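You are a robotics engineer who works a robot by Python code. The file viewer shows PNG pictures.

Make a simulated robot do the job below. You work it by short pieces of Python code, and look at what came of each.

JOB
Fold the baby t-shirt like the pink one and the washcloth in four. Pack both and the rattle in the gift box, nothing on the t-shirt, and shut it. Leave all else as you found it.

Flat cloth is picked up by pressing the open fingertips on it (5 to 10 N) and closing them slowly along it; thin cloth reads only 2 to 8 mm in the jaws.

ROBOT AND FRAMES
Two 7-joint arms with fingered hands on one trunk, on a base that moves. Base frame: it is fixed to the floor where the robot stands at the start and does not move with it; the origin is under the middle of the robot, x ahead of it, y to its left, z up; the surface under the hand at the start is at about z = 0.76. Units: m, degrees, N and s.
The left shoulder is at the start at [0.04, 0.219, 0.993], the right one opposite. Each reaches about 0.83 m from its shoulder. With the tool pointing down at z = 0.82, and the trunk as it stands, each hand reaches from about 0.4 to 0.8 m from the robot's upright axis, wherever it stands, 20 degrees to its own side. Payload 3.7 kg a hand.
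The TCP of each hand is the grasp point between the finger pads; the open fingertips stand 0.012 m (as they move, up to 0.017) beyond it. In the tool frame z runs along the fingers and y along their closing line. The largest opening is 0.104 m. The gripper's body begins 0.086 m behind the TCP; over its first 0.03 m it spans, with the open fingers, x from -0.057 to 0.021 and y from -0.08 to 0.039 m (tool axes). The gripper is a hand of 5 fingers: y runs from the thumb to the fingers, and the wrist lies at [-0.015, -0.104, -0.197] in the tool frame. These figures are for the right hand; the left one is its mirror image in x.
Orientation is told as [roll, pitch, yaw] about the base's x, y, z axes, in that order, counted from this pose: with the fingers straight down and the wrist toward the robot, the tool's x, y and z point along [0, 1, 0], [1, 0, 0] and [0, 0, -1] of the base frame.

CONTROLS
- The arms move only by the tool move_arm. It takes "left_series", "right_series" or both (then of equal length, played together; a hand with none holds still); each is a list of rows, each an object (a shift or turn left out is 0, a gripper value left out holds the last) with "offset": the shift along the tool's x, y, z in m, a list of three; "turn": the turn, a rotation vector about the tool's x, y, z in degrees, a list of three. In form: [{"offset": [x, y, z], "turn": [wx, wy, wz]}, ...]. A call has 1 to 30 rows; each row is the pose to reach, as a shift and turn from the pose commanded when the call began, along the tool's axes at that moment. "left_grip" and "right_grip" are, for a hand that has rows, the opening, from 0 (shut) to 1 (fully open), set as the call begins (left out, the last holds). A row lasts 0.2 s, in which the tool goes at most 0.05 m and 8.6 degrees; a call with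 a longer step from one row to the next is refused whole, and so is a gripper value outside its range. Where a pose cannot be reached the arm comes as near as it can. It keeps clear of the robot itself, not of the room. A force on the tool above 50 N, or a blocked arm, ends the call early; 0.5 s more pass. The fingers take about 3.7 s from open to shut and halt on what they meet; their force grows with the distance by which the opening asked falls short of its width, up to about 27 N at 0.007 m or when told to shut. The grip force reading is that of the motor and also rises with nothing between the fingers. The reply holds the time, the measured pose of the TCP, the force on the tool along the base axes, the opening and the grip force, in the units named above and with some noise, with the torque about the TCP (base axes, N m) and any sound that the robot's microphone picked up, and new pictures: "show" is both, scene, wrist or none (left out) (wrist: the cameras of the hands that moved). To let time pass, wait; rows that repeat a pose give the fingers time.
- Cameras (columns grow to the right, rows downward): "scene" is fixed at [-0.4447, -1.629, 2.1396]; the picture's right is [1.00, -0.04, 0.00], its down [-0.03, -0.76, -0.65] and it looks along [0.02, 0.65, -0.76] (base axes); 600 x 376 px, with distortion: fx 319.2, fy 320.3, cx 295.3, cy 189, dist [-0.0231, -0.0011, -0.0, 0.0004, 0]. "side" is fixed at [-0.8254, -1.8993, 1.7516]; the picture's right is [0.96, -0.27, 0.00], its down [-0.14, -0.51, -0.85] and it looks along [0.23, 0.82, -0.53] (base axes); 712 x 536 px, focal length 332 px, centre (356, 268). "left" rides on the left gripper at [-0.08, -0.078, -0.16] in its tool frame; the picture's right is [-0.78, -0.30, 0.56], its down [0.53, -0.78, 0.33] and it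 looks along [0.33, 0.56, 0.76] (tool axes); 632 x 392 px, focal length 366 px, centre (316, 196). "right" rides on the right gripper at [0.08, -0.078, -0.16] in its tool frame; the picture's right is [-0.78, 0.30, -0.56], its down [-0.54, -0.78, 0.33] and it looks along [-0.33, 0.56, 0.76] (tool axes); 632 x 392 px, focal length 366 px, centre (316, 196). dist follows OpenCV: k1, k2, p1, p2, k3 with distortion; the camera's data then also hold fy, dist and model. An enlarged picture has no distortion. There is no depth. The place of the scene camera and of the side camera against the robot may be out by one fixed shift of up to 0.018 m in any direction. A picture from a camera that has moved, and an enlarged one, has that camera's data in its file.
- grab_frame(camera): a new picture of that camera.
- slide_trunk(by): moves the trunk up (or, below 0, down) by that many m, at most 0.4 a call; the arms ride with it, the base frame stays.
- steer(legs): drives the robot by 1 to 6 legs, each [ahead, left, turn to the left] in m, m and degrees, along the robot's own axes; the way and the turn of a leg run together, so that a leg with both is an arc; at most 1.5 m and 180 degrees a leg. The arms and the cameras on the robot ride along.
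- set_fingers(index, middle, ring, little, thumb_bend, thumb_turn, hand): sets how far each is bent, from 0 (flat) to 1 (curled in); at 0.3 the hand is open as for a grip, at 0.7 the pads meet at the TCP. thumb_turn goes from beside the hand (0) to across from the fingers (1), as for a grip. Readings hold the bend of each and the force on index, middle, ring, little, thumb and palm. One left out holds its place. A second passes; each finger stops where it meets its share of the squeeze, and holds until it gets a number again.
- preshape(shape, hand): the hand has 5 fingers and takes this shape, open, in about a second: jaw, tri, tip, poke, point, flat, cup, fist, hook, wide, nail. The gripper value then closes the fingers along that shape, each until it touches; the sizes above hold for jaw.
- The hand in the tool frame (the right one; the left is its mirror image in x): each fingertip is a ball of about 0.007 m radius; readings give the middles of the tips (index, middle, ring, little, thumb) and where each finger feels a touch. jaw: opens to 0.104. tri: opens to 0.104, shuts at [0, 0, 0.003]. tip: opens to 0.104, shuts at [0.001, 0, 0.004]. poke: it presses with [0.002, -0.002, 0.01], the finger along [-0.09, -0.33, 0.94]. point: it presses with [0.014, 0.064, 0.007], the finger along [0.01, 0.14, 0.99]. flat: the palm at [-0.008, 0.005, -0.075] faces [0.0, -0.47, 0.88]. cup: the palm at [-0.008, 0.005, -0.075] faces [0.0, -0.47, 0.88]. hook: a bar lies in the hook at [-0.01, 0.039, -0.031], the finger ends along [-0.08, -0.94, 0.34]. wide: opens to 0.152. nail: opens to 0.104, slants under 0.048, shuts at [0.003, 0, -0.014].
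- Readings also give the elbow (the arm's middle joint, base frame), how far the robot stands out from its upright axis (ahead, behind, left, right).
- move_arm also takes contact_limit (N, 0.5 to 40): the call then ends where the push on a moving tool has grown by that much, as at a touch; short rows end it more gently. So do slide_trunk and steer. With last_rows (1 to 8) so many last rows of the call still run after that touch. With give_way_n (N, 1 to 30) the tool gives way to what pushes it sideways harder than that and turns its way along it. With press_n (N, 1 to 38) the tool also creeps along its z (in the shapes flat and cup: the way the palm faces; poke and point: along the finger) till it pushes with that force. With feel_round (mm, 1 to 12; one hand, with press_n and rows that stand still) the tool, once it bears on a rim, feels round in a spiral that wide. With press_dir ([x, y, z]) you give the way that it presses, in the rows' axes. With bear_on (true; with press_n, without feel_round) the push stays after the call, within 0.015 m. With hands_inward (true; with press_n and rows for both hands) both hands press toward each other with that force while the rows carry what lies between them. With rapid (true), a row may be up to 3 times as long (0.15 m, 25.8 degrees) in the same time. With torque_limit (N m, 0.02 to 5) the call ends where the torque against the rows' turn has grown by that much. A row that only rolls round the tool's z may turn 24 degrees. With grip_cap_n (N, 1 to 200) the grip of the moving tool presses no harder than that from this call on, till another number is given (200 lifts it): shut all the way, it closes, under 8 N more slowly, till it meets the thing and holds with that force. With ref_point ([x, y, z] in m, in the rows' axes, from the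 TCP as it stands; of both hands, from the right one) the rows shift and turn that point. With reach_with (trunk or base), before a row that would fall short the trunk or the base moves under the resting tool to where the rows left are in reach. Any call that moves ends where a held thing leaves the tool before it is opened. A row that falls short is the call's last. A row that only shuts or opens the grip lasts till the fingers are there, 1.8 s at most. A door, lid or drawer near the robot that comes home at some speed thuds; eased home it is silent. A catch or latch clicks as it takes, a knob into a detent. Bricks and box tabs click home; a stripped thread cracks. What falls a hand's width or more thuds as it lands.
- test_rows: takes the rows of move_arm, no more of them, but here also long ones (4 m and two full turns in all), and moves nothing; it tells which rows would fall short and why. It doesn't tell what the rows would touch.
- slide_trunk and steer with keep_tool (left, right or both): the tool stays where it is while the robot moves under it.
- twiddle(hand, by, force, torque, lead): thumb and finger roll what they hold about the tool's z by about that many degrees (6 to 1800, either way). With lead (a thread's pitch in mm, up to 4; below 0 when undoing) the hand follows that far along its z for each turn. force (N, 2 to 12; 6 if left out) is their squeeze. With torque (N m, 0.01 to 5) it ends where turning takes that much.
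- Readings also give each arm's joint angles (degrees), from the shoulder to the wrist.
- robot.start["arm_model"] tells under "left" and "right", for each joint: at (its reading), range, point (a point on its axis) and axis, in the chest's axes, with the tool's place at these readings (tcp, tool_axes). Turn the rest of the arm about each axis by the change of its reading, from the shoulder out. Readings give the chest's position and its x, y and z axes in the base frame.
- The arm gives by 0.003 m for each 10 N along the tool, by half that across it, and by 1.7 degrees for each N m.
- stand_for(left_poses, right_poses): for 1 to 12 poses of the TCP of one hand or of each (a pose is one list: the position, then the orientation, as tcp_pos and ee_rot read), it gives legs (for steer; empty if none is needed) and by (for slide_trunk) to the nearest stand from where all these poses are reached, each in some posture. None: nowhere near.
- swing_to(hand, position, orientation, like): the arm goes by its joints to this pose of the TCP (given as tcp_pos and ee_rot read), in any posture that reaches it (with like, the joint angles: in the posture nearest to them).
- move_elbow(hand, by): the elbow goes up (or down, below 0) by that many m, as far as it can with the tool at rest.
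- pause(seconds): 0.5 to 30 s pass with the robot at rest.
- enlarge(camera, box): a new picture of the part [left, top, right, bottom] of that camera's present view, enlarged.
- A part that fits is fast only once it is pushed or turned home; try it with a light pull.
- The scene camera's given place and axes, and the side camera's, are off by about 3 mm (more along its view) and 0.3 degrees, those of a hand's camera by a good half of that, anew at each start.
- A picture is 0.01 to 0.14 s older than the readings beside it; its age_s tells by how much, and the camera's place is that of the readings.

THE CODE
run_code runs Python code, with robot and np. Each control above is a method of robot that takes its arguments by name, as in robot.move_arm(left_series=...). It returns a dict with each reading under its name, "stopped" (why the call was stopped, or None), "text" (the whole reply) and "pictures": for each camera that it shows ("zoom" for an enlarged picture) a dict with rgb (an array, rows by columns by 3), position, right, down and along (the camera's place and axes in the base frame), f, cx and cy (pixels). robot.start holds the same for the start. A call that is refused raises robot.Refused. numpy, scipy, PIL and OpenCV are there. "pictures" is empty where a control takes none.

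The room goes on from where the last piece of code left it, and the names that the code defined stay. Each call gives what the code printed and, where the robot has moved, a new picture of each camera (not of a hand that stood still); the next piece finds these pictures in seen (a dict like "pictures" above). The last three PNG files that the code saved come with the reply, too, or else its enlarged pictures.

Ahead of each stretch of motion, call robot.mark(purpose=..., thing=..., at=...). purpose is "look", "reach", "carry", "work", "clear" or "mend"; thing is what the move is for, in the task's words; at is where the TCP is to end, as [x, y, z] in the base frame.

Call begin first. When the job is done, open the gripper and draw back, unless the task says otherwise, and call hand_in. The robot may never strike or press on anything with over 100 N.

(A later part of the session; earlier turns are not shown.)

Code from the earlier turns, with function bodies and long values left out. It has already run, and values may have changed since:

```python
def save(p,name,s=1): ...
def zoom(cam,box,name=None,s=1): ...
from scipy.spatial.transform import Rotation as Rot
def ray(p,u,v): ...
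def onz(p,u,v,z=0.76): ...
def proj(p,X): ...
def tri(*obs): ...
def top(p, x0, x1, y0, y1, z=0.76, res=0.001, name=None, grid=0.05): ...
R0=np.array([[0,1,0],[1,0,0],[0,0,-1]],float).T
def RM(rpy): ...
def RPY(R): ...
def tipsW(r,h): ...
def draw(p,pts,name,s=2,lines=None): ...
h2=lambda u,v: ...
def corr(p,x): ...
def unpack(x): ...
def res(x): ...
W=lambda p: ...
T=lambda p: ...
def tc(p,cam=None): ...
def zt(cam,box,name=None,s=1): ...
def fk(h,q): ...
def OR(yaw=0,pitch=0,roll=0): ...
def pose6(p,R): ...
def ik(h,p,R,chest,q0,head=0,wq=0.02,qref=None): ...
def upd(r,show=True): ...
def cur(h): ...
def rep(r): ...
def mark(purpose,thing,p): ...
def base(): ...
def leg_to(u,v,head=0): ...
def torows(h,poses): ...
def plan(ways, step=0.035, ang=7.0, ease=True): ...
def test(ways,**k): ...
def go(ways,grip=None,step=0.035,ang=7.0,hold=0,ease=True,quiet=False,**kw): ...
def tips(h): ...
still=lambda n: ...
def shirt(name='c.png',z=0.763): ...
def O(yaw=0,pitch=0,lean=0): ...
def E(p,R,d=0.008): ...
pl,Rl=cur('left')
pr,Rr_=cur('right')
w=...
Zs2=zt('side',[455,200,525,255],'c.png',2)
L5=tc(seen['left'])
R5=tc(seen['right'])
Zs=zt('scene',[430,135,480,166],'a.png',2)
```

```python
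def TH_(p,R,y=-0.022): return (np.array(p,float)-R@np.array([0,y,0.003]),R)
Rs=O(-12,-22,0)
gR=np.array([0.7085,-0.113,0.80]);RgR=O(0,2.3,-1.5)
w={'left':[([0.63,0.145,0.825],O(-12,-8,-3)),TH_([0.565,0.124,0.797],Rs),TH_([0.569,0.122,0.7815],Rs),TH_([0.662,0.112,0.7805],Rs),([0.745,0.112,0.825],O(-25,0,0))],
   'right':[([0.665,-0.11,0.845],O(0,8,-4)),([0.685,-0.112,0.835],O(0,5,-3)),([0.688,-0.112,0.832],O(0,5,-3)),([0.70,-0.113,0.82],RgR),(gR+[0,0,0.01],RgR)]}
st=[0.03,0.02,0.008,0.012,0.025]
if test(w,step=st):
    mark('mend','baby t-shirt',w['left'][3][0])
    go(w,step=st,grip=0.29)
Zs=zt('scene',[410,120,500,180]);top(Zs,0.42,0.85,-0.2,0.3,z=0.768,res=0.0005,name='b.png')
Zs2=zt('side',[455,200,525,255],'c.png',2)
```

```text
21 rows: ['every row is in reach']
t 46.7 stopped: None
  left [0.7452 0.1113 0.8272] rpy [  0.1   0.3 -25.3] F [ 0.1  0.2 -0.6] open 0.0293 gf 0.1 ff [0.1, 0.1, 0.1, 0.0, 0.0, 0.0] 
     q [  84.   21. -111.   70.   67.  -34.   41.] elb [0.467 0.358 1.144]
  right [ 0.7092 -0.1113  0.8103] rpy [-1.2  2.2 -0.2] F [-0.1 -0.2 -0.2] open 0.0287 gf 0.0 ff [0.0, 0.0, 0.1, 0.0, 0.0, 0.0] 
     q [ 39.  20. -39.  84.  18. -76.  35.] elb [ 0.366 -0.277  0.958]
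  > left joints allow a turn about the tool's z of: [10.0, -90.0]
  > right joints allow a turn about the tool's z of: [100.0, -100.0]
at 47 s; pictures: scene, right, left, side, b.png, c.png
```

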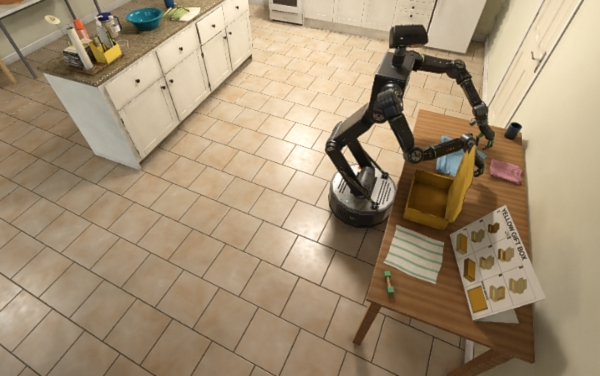

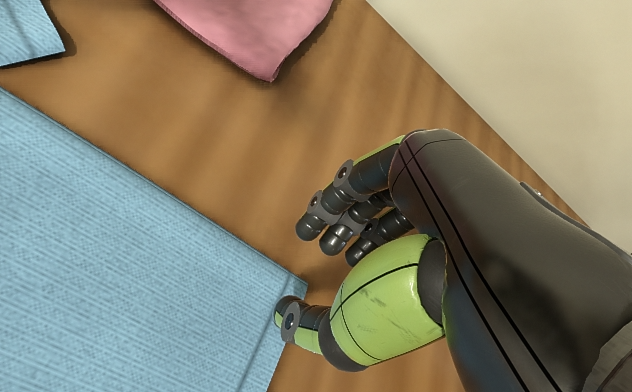

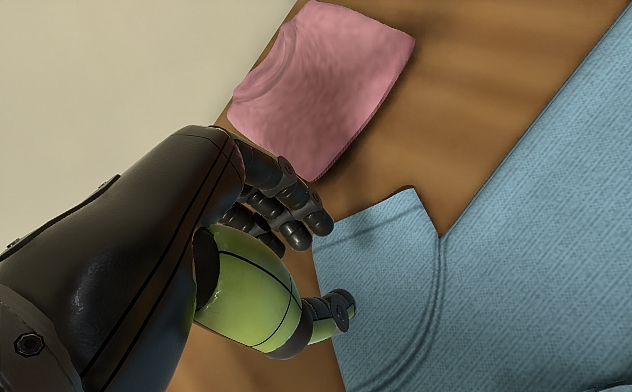

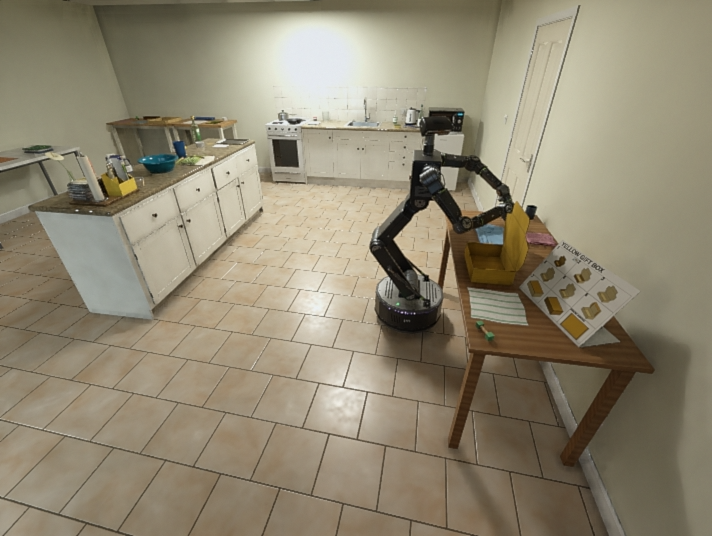

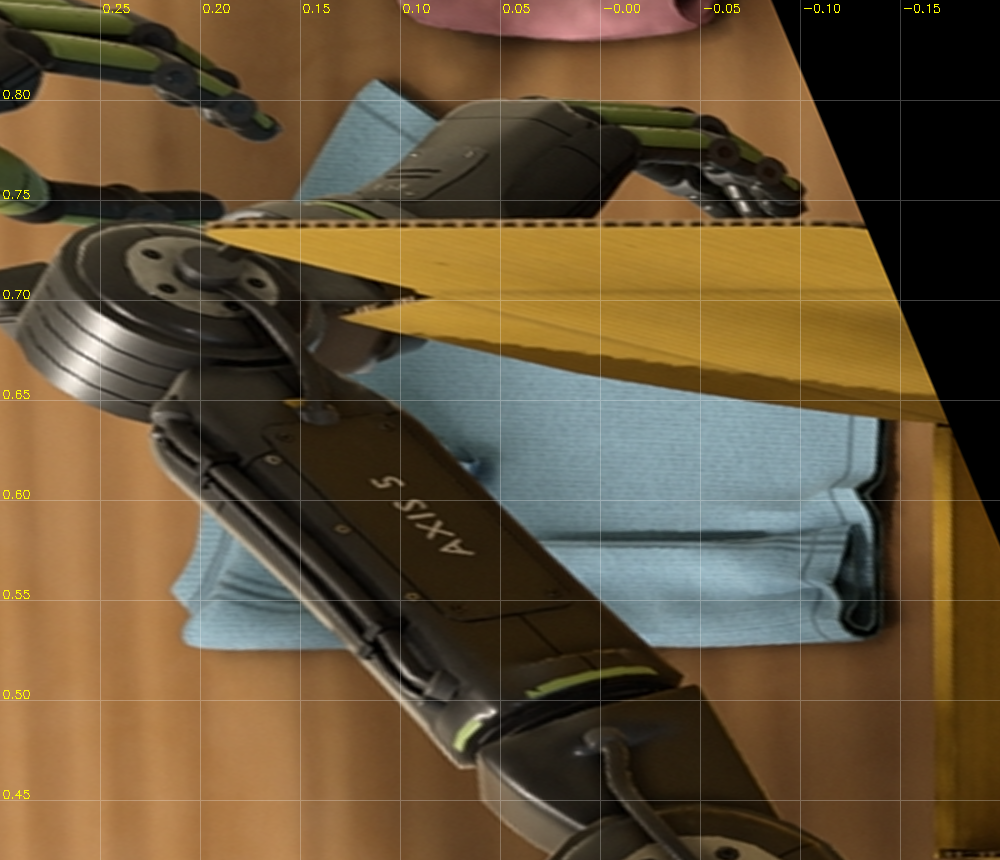

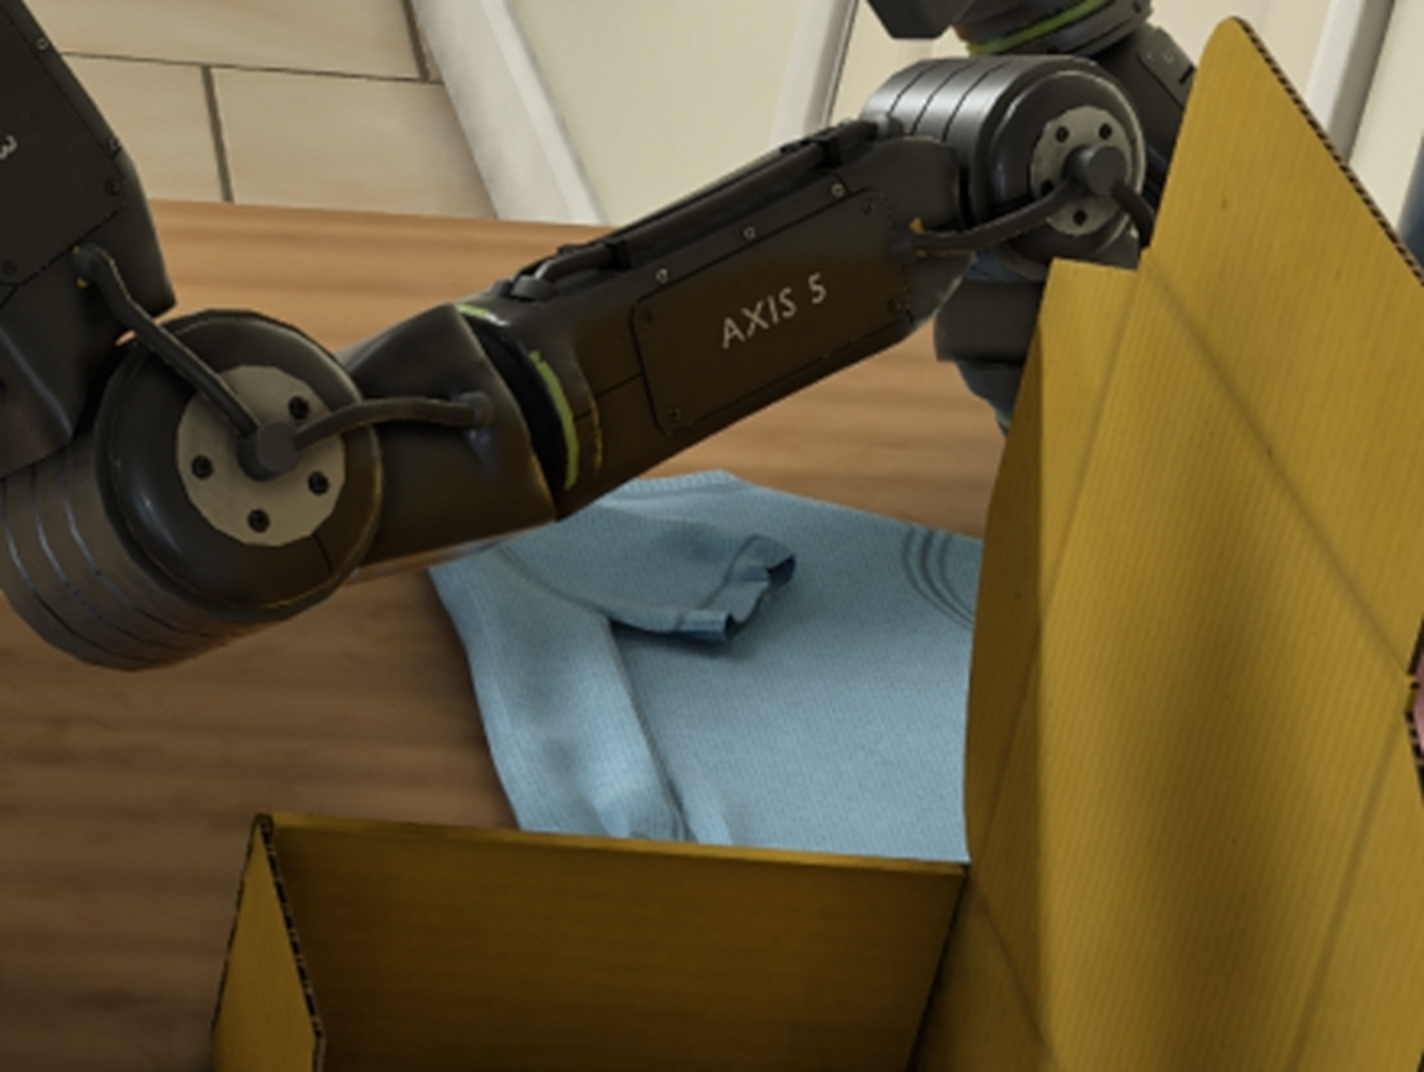

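```python
L6=tc(seen['left']);R6=tc(seen['right'])
print('hemF',onz(R6,308,282,.763),'slv',onz(L6,413,188,.765),onz(L6,312,232,.765),onz(R6,65,51,.765))
gL=np.array([0.788,0.1015,0.777]);RgL=O(-33,2.3,0);gR=np.array([0.709,-0.113,0.777]);RgR=O(0,2.3,-1)
w={'left':[(gL+[-0.004,0.001,0.018],RgL),(gL,RgL)],'right':[(gR+[0,0,0.014],RgR),(gR,RgR)]}
if test(w,step=[0.02,0.008]):
    mark('reach','baby t-shirt',gL)
    go(w,step=[0.02,0.008],quiet=True)
    upd(robot.move_arm(left_series=still(5),right_series=still(5),press_n=7));print(tips('left'),tips('right'))
    upd(robot.move_arm(left_series=still(4),right_series=still(4),left_grip=0,right_grip=0,press_n=7,grip_cap_n=13));print(tips('left'),tips('right'))
    a=zoom('left',[220,150,480,392],'a.png',2);b=zoom('right',[160,150,420,392],'b.png',2)
    Zs=zt('scene',[410,120,500,180]);top(Zs,0.42,0.85,-0.2,0.3,z=0.768,res=0.0005,name='c.png')
```

```text
hemF [ 0.7178 -0.1409  0.763 ] slv [0.7628 0.045  0.765 ] [0.811  0.1133 0.765 ] [0.7595 0.0462 0.765 ]
6 rows: ['every row is in reach']
t 50.0 stopped: None
  left [0.7887 0.1021 0.773 ] rpy [ -0.2   1.7 -32.8] F [0.1 0.6 7. ] open 0.0311 gf 0.1 ff [5.2, 0.5, 0.0, 0.0, 0.0, 0.0] 
     q [  72.    7. -100.   34.   94.  -33.   -7.] elb [0.466 0.282 1.078]
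  right [ 0.7082 -0.1139  0.774 ] rpy [-1.2  1.8 -0.1] F [ 0.4 -0.4  5.8] open 0.0293 gf 0.0 ff [4.9, 0.2, 0.0, 0.0, 0.0, 0.0] 
     q [ 36.  20. -40.  80.  16. -69.  35.] elb [ 0.358 -0.273  0.949]
  > left_mean force: [0.28, 0.2, 3.9]
  > left_touch: [[-0.0102, 0.0232, 0.0126], [0.0081, 0.0198, 0.0117], -, -, -]
  > right_mean force: [-0.24, -0.6, 4.04]
  > right_touch: [[0.0102, 0.0238, 0.0128], -, -, -, -]
  > left joints allow a turn about the tool's z of: [0.0, 0.0]
  > right joints allow a turn about the tool's z of: [90.0, -90.0]
[[0.8033 0.085  0.7685]
 [0.8133 0.0989 0.7682]
 [0.8216 0.113  0.7724]
 [0.8327 0.1258 0.7841]
 [0.7697 0.1152 0.7707]] [[ 0.73   -0.1083  0.7698]
 [ 0.7306 -0.125   0.7691]
 [ 0.73   -0.1408  0.7727]
 [ 0.7325 -0.1573  0.7857]
 [ 0.6854 -0.1139  0.7711]]
t 52.6 stopped: None
  left [0.7875 0.1025 0.7722] rpy [ -0.1   2.1 -32.9] F [-0.6  0.4  6.2] open 0.0 gf 13.1 ff [0.0, 0.0, 0.0, 0.0, 0.0, 0.1] 
     q [  72.    7. -100.   34.   94.  -34.   -7.] elb [0.465 0.279 1.084]
  right [ 0.7077 -0.1138  0.774 ] rpy [-1.2  2.1 -0.2] F [-1.6 -0.2  6.9] open 0.0 gf 13.7 ff [0.0, 0.0, 0.1, 0.1, 0.0, 0.0] 
     q [ 37.  20. -40.  80.  16. -70.  35.] elb [ 0.356 -0.269  0.95 ]
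  > left_mean force: [-1.13, 0.95, 6.34]
  > right_mean force: [-0.83, 0.64, 6.54]
  > left joints allow a turn about the tool's z of: [0.0, 0.0]
  > right joints allow a turn about the tool's z of: [90.0, -90.0]
[[0.7879 0.0946 0.7684]
 [0.7967 0.1096 0.7676]
 [0.8006 0.1261 0.7722]
 [0.8124 0.1369 0.7845]
 [0.7803 0.1065 0.7696]] [[ 0.7122 -0.1065  0.7686]
 [ 0.7099 -0.1253  0.7699]
 [ 0.7076 -0.1405  0.7746]
 [ 0.7097 -0.1568  0.7874]
 [ 0.7    -0.1142  0.771 ]]
at 53 s; pictures: scene, right, left, side, a.png, b.png, c.png
```

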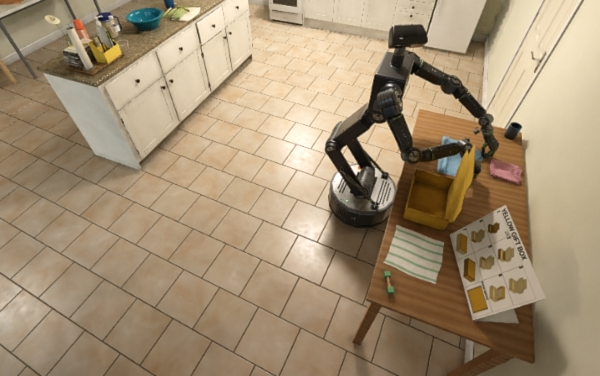

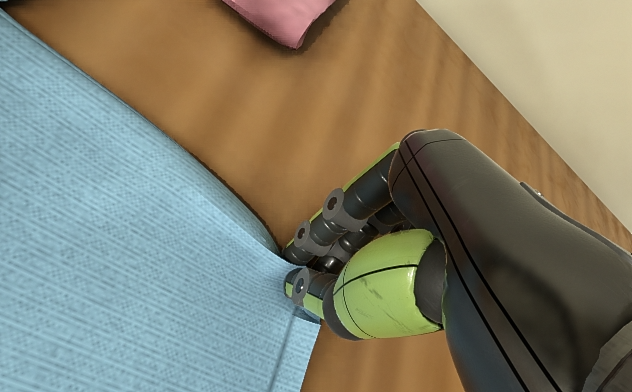

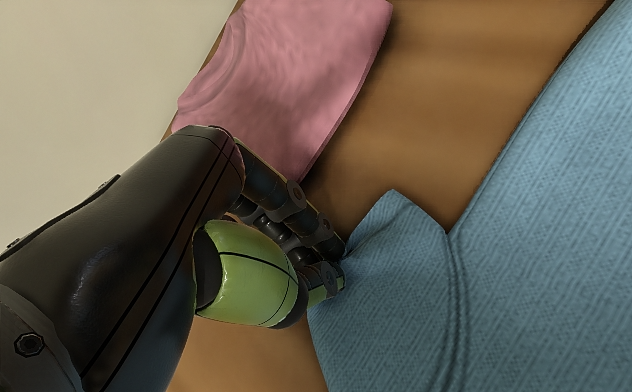

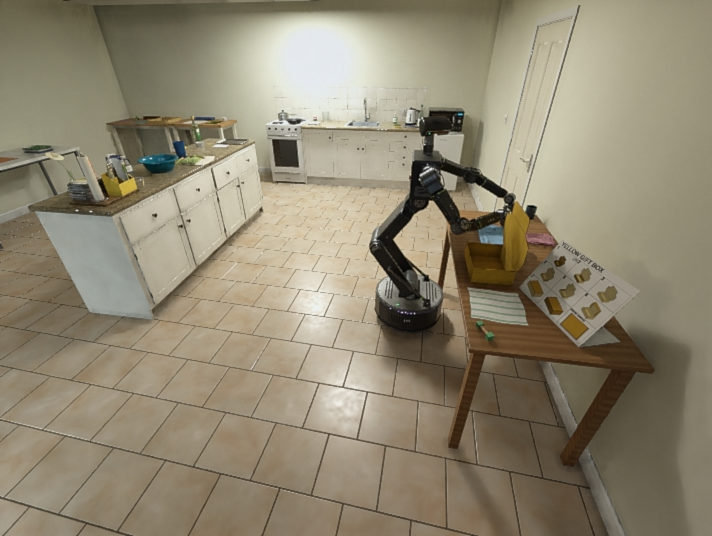

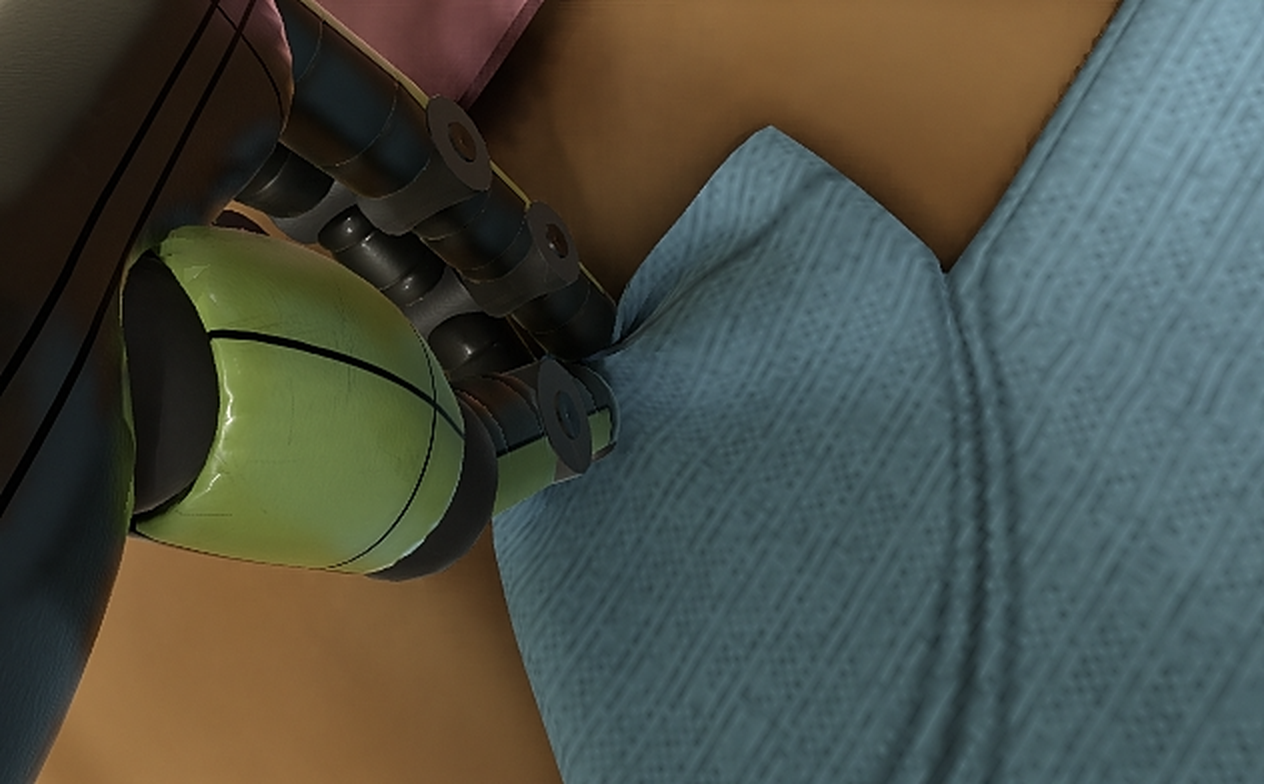

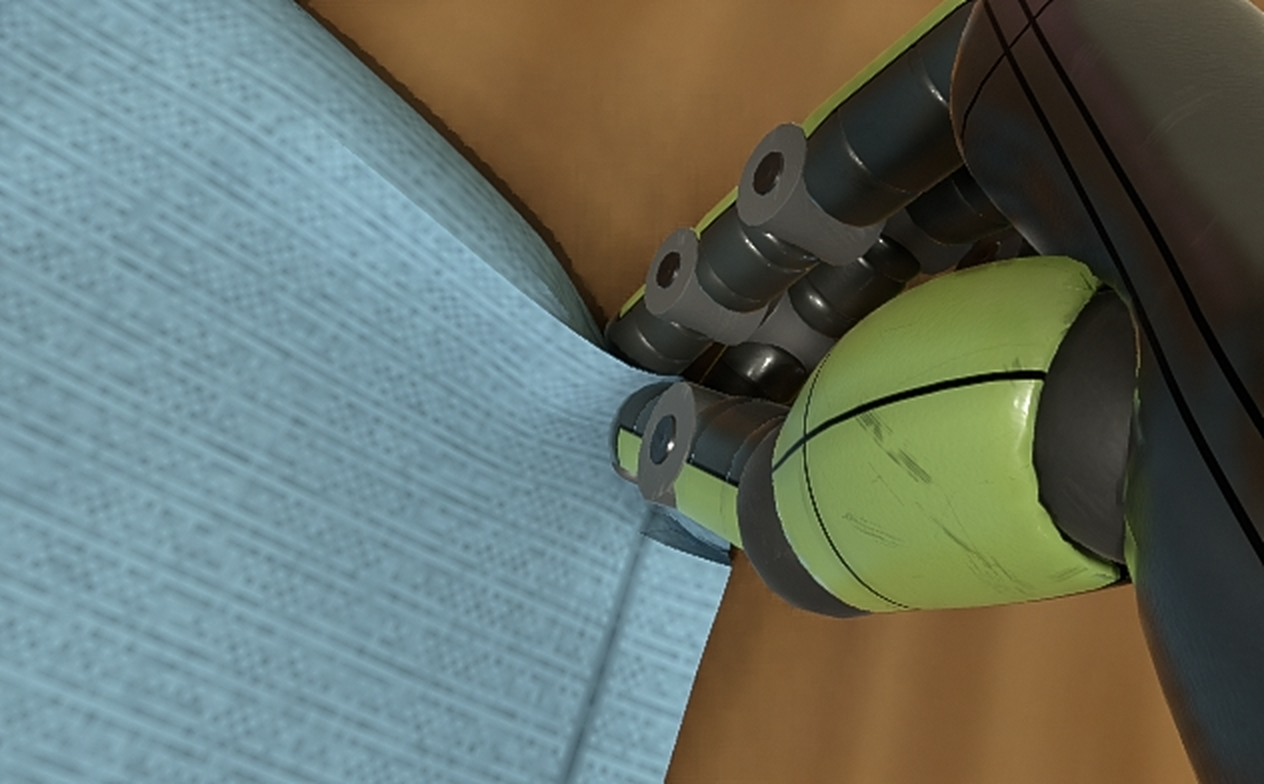

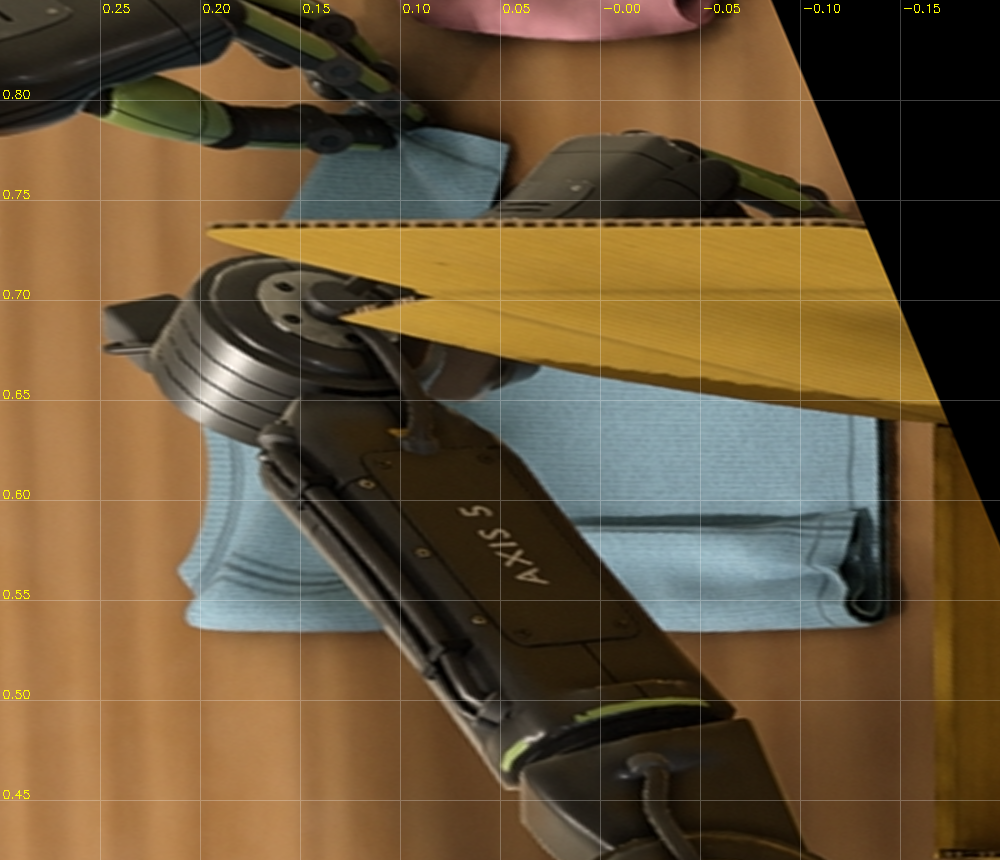

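```python
w={'left':[E([0.775,0.104,0.80],O(-28,-3)),E([0.742,0.106,0.836],O(-22,-11)),E([0.685,0.108,0.852],O(-14,-20)),E([0.622,0.110,0.833],O(-7,-30)),E([0.581,0.111,0.794],O(-2,-38))],
   'right':[E([0.704,-0.114,0.776],O(0,-3,-1)),E([0.696,-0.114,0.786],O(0,-11,-1)),E([0.68,-0.114,0.790],O(0,-20,-1)),E([0.665,-0.1135,0.787],O(0,-30,-1)),E([0.655,-0.113,0.781],O(0,-38,-1))]}
if test(w,step=0.018,ang=5):
    mark('work','baby t-shirt',w['left'][-1][0])
    go(w,step=0.018,ang=5)
    Zs=zt('scene',[410,120,500,180],'a.png',2)
    top(Zs,0.42,0.85,-0.2,0.3,z=0.768,res=0.0005,name='b.png')
    Zs2=zt('side',[455,200,525,255],'c.png',2)
```

```text
17 rows: ['every row is in reach']
t 57.5 stopped: None
  left [0.5773 0.1099 0.7959] rpy [ -0.4 -38.1  -1.5] F [ 0.1  0.  -0.2] open 0.0 gf 2.5 ff [0.0, 0.0, 0.1, 0.1, 0.0, 0.0] 
     q [  48.   31. -105.  110.  -35.  -86.  107.] elb [0.368 0.409 0.991]
  right [ 0.6497 -0.1144  0.7806] rpy [ -1.1 -37.7   0.9] F [-0.4  0.8  0.2] open 0.0 gf 12.9 ff [0.0, 0.1, 0.1, 0.0, 0.0, 0.0] 
     q [  4.  23. -34. 101. -42. -39.  67.] elb [ 0.202 -0.291  0.886]
  > left joints allow a turn about the tool's z of: [110.0, -110.0]
  > right joints allow a turn about the tool's z of: [60.0, -110.0]
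at 58 s; pictures: scene, right, left, side, a.png, b.png, c.png
```

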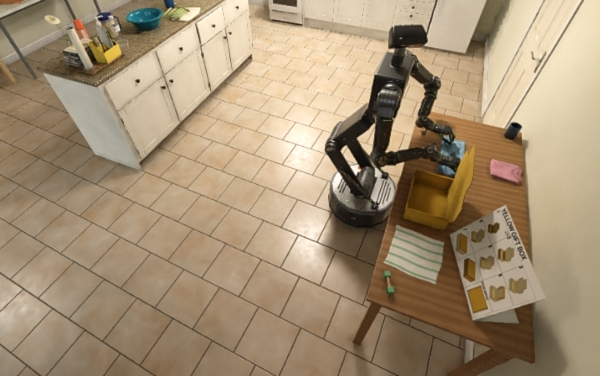

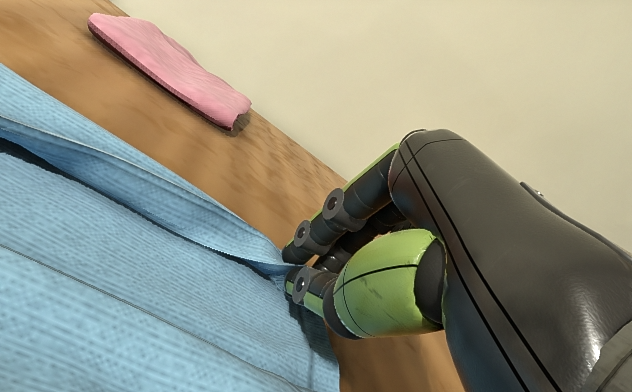

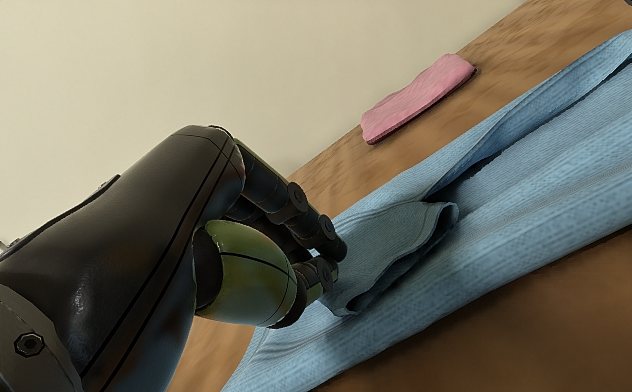

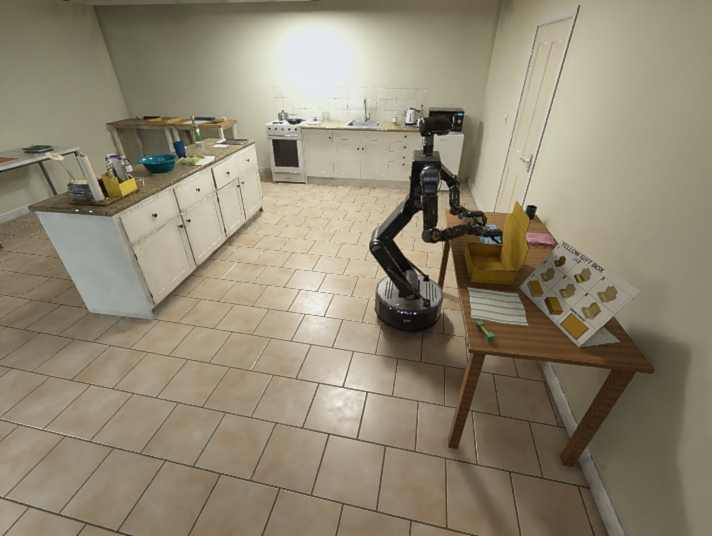

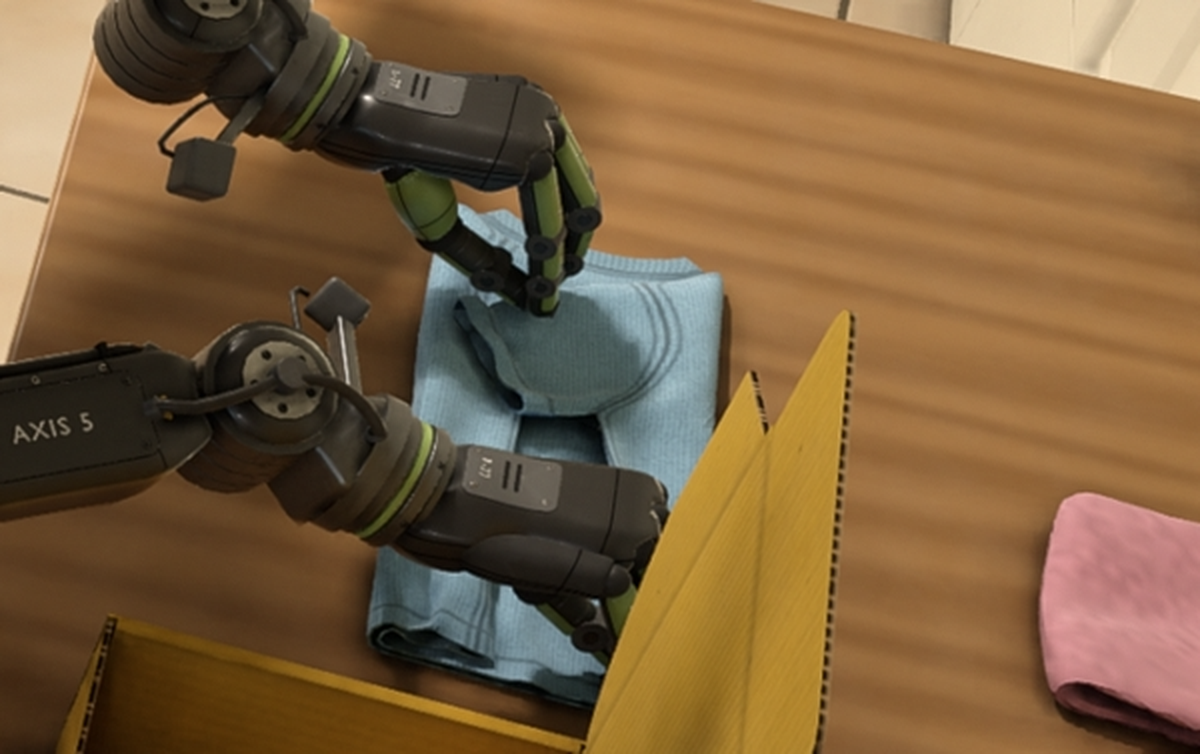

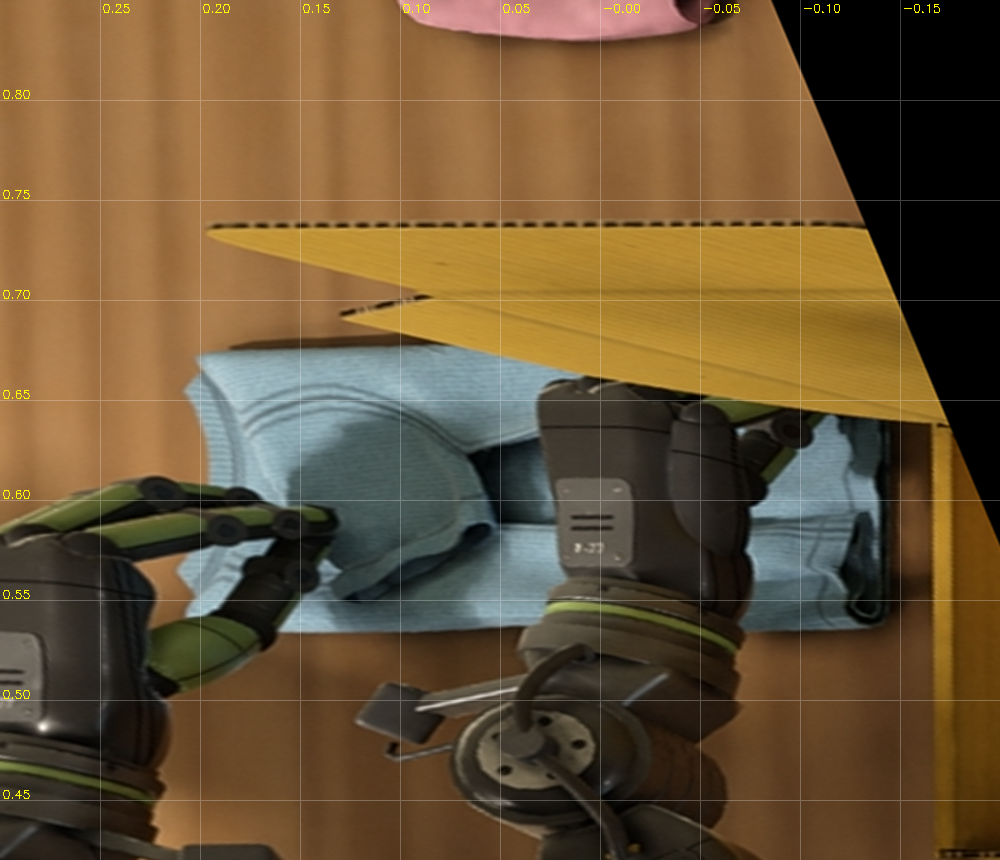

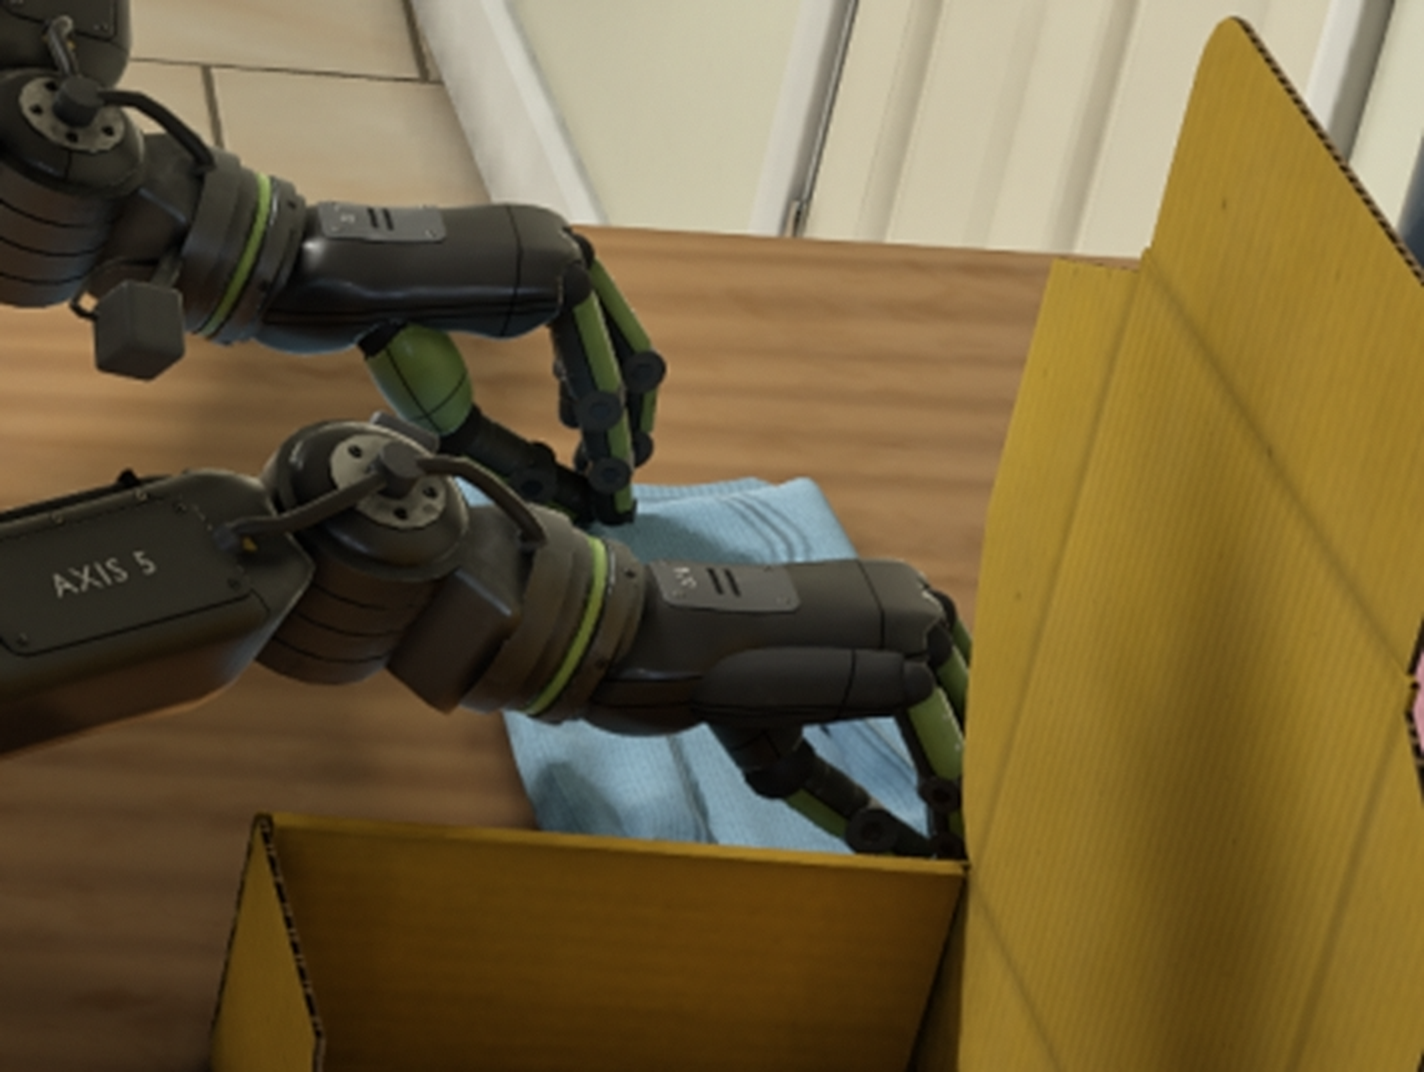

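```python
pl,Rl=cur('left');pr,Rr_=cur('right')
mark('clear','baby t-shirt',[0.55,-0.02,0.86])
go({'right':[(pr+[-0.001,0,0.010],Rr_)]},grip=0.2,step=0.003,hold=0,quiet=True)
w={'left':[(pl+[0.005,0.02,0.03],O(-15,-28)),([0.63,0.20,0.87],O(-60,-6))],'right':[(pr+[-0.03,0.001,0.022],O(0,-34,-1)),([0.55,-0.02,0.86],O(-20,-6,0))]}
if test(w,step=[0.015,0.03]):
    go(w,step=[0.015,0.03],grip={'left':0.38})
Zs=zt('scene',[410,120,500,180],'a.png',2);top(Zs,0.42,0.85,-0.2,0.3,z=0.768,res=0.0005,name='b.png')
Zs2=zt('side',[455,200,525,255],'c.png',2)
```

```text
11 rows: ['every row is in reach']
t 63.8 stopped: None
  left [0.6297 0.2006 0.8693] rpy [ -0.1  -5.7 -60. ] F [ 0.3  0.1 -0.1] open 0.0401 gf 0.1 ff [0.1, 0.0, 0.0, 0.0, 0.1, 0.0] 
     q [ 58.  51. -68.  96.  87. -48. -25.] elb [0.349 0.493 1.074]
  right [ 0.5478 -0.0202  0.8603] rpy [ -0.3  -6.3 -19.8] F [-0.3  0.4  0.9] open 0.0205 gf 0.0 ff [0.0, 0.0, 0.0, 0.0, 0.0, 0.0] 
     q [  16.    2.  -42.  118.  -27. -105.   50.] elb [ 0.264 -0.175  0.882]
  > left joints allow a turn about the tool's z of: [150.0, -180.0]
  > right joints allow a turn about the tool's z of: [20.0, -270.0]
at 64 s; pictures: scene, right, left, side, a.png, b.png, c.png
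```

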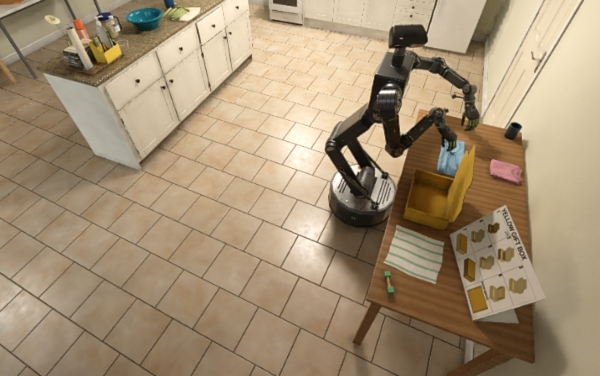

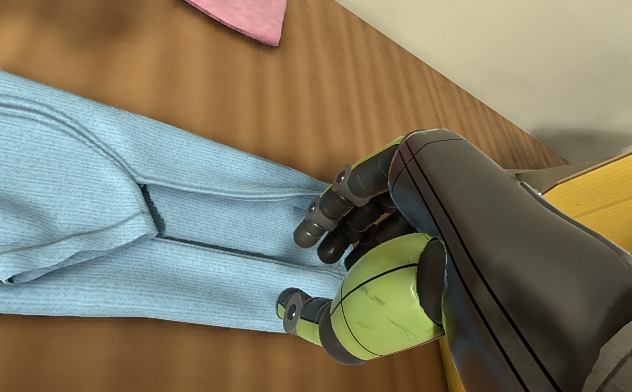

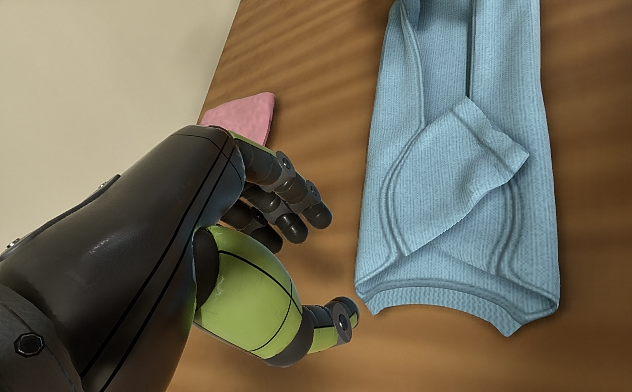

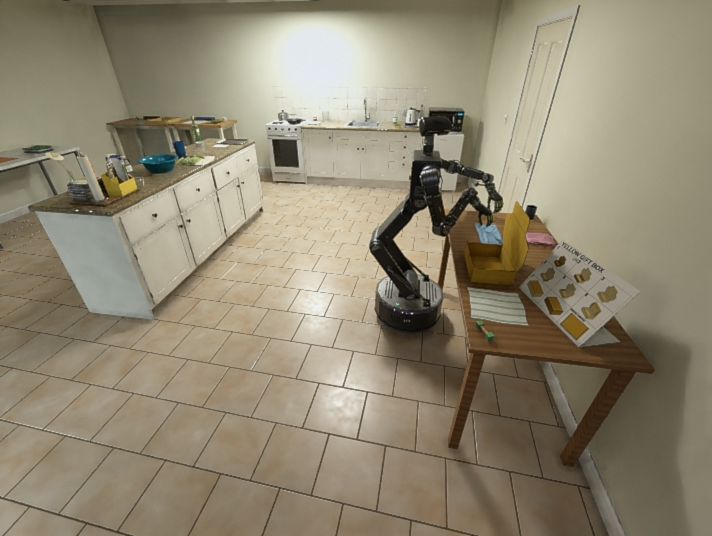

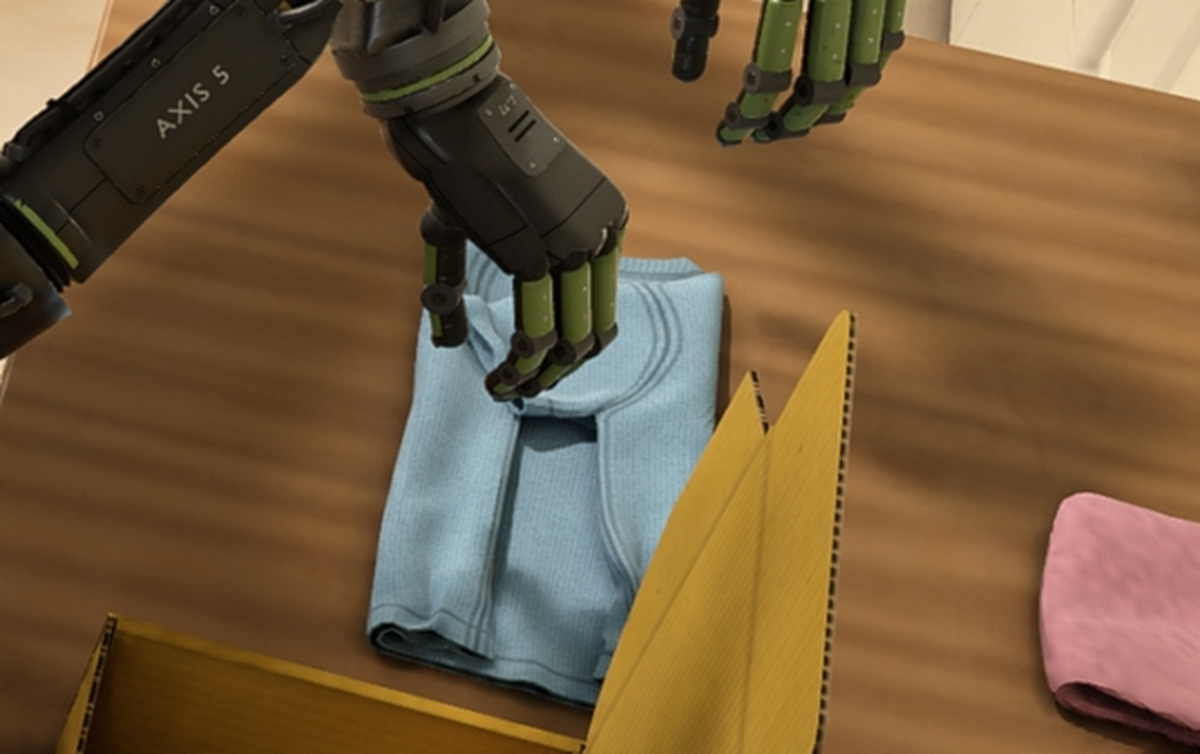

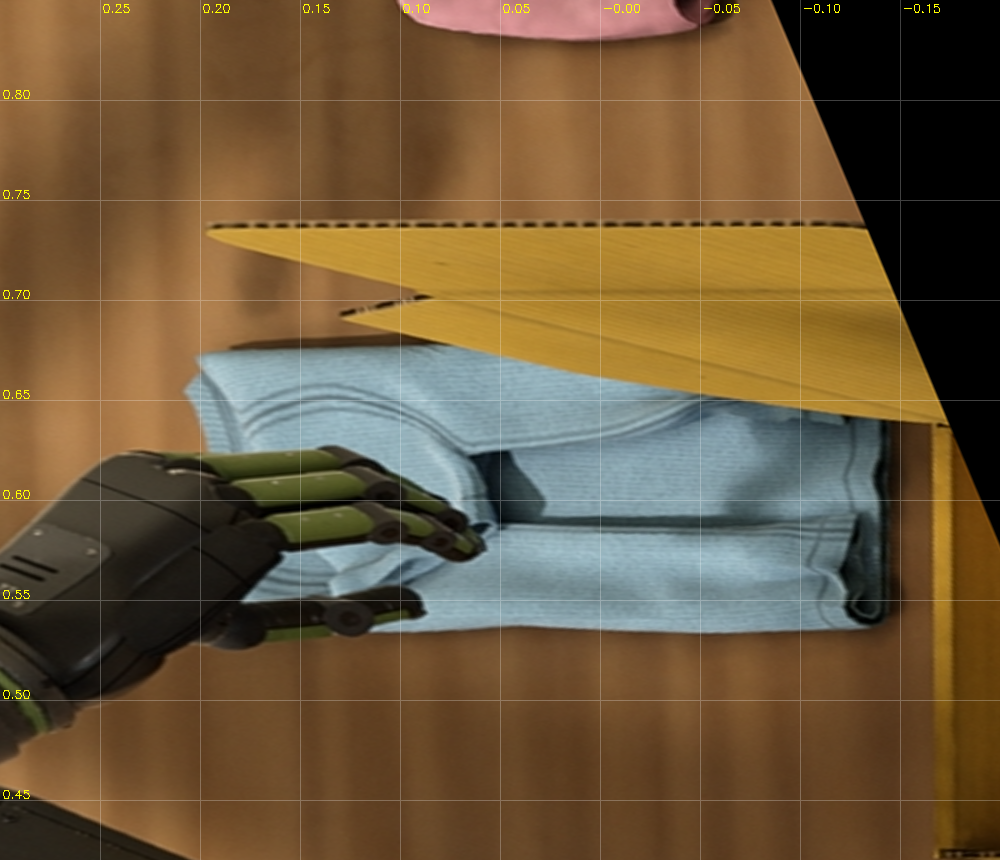

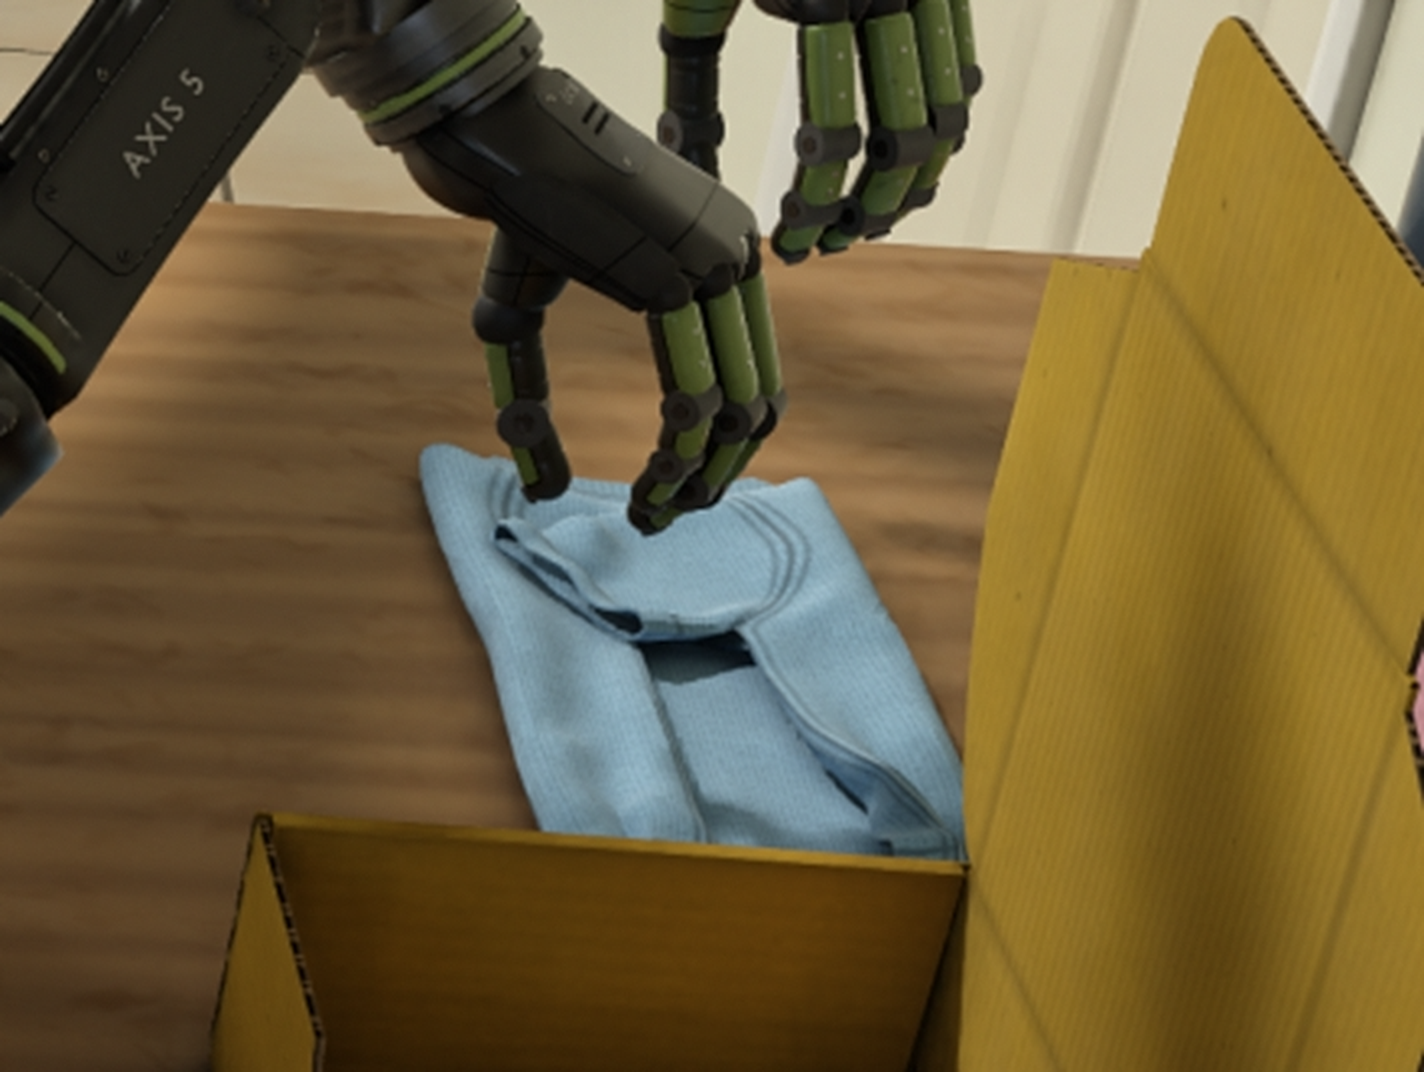

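```python
L7=tc(seen['left']);R7=tc(seen['right'])
a=zt('left',[350,0,560,130],'a.png',2);b=zt('right',[190,130,400,280],'b.png',2)
top(L7,0.48,0.74,-0.18,0.25,z=0.77,res=0.0004,name='c.png',grid=0.02)
print(tri((L7,356,285),(Zs,*h2(720,273))),tri((L7,558,305),(Zs2,*h2(425,447))))
```

```text
(array([0.6691, 0.1902, 0.7758]), [0.0014, 0.0014]) (array([0.5362, 0.1949, 0.7773]), [0.0004, 0.0004])
at 64 s; pictures: a.png, b.png, c.png
```

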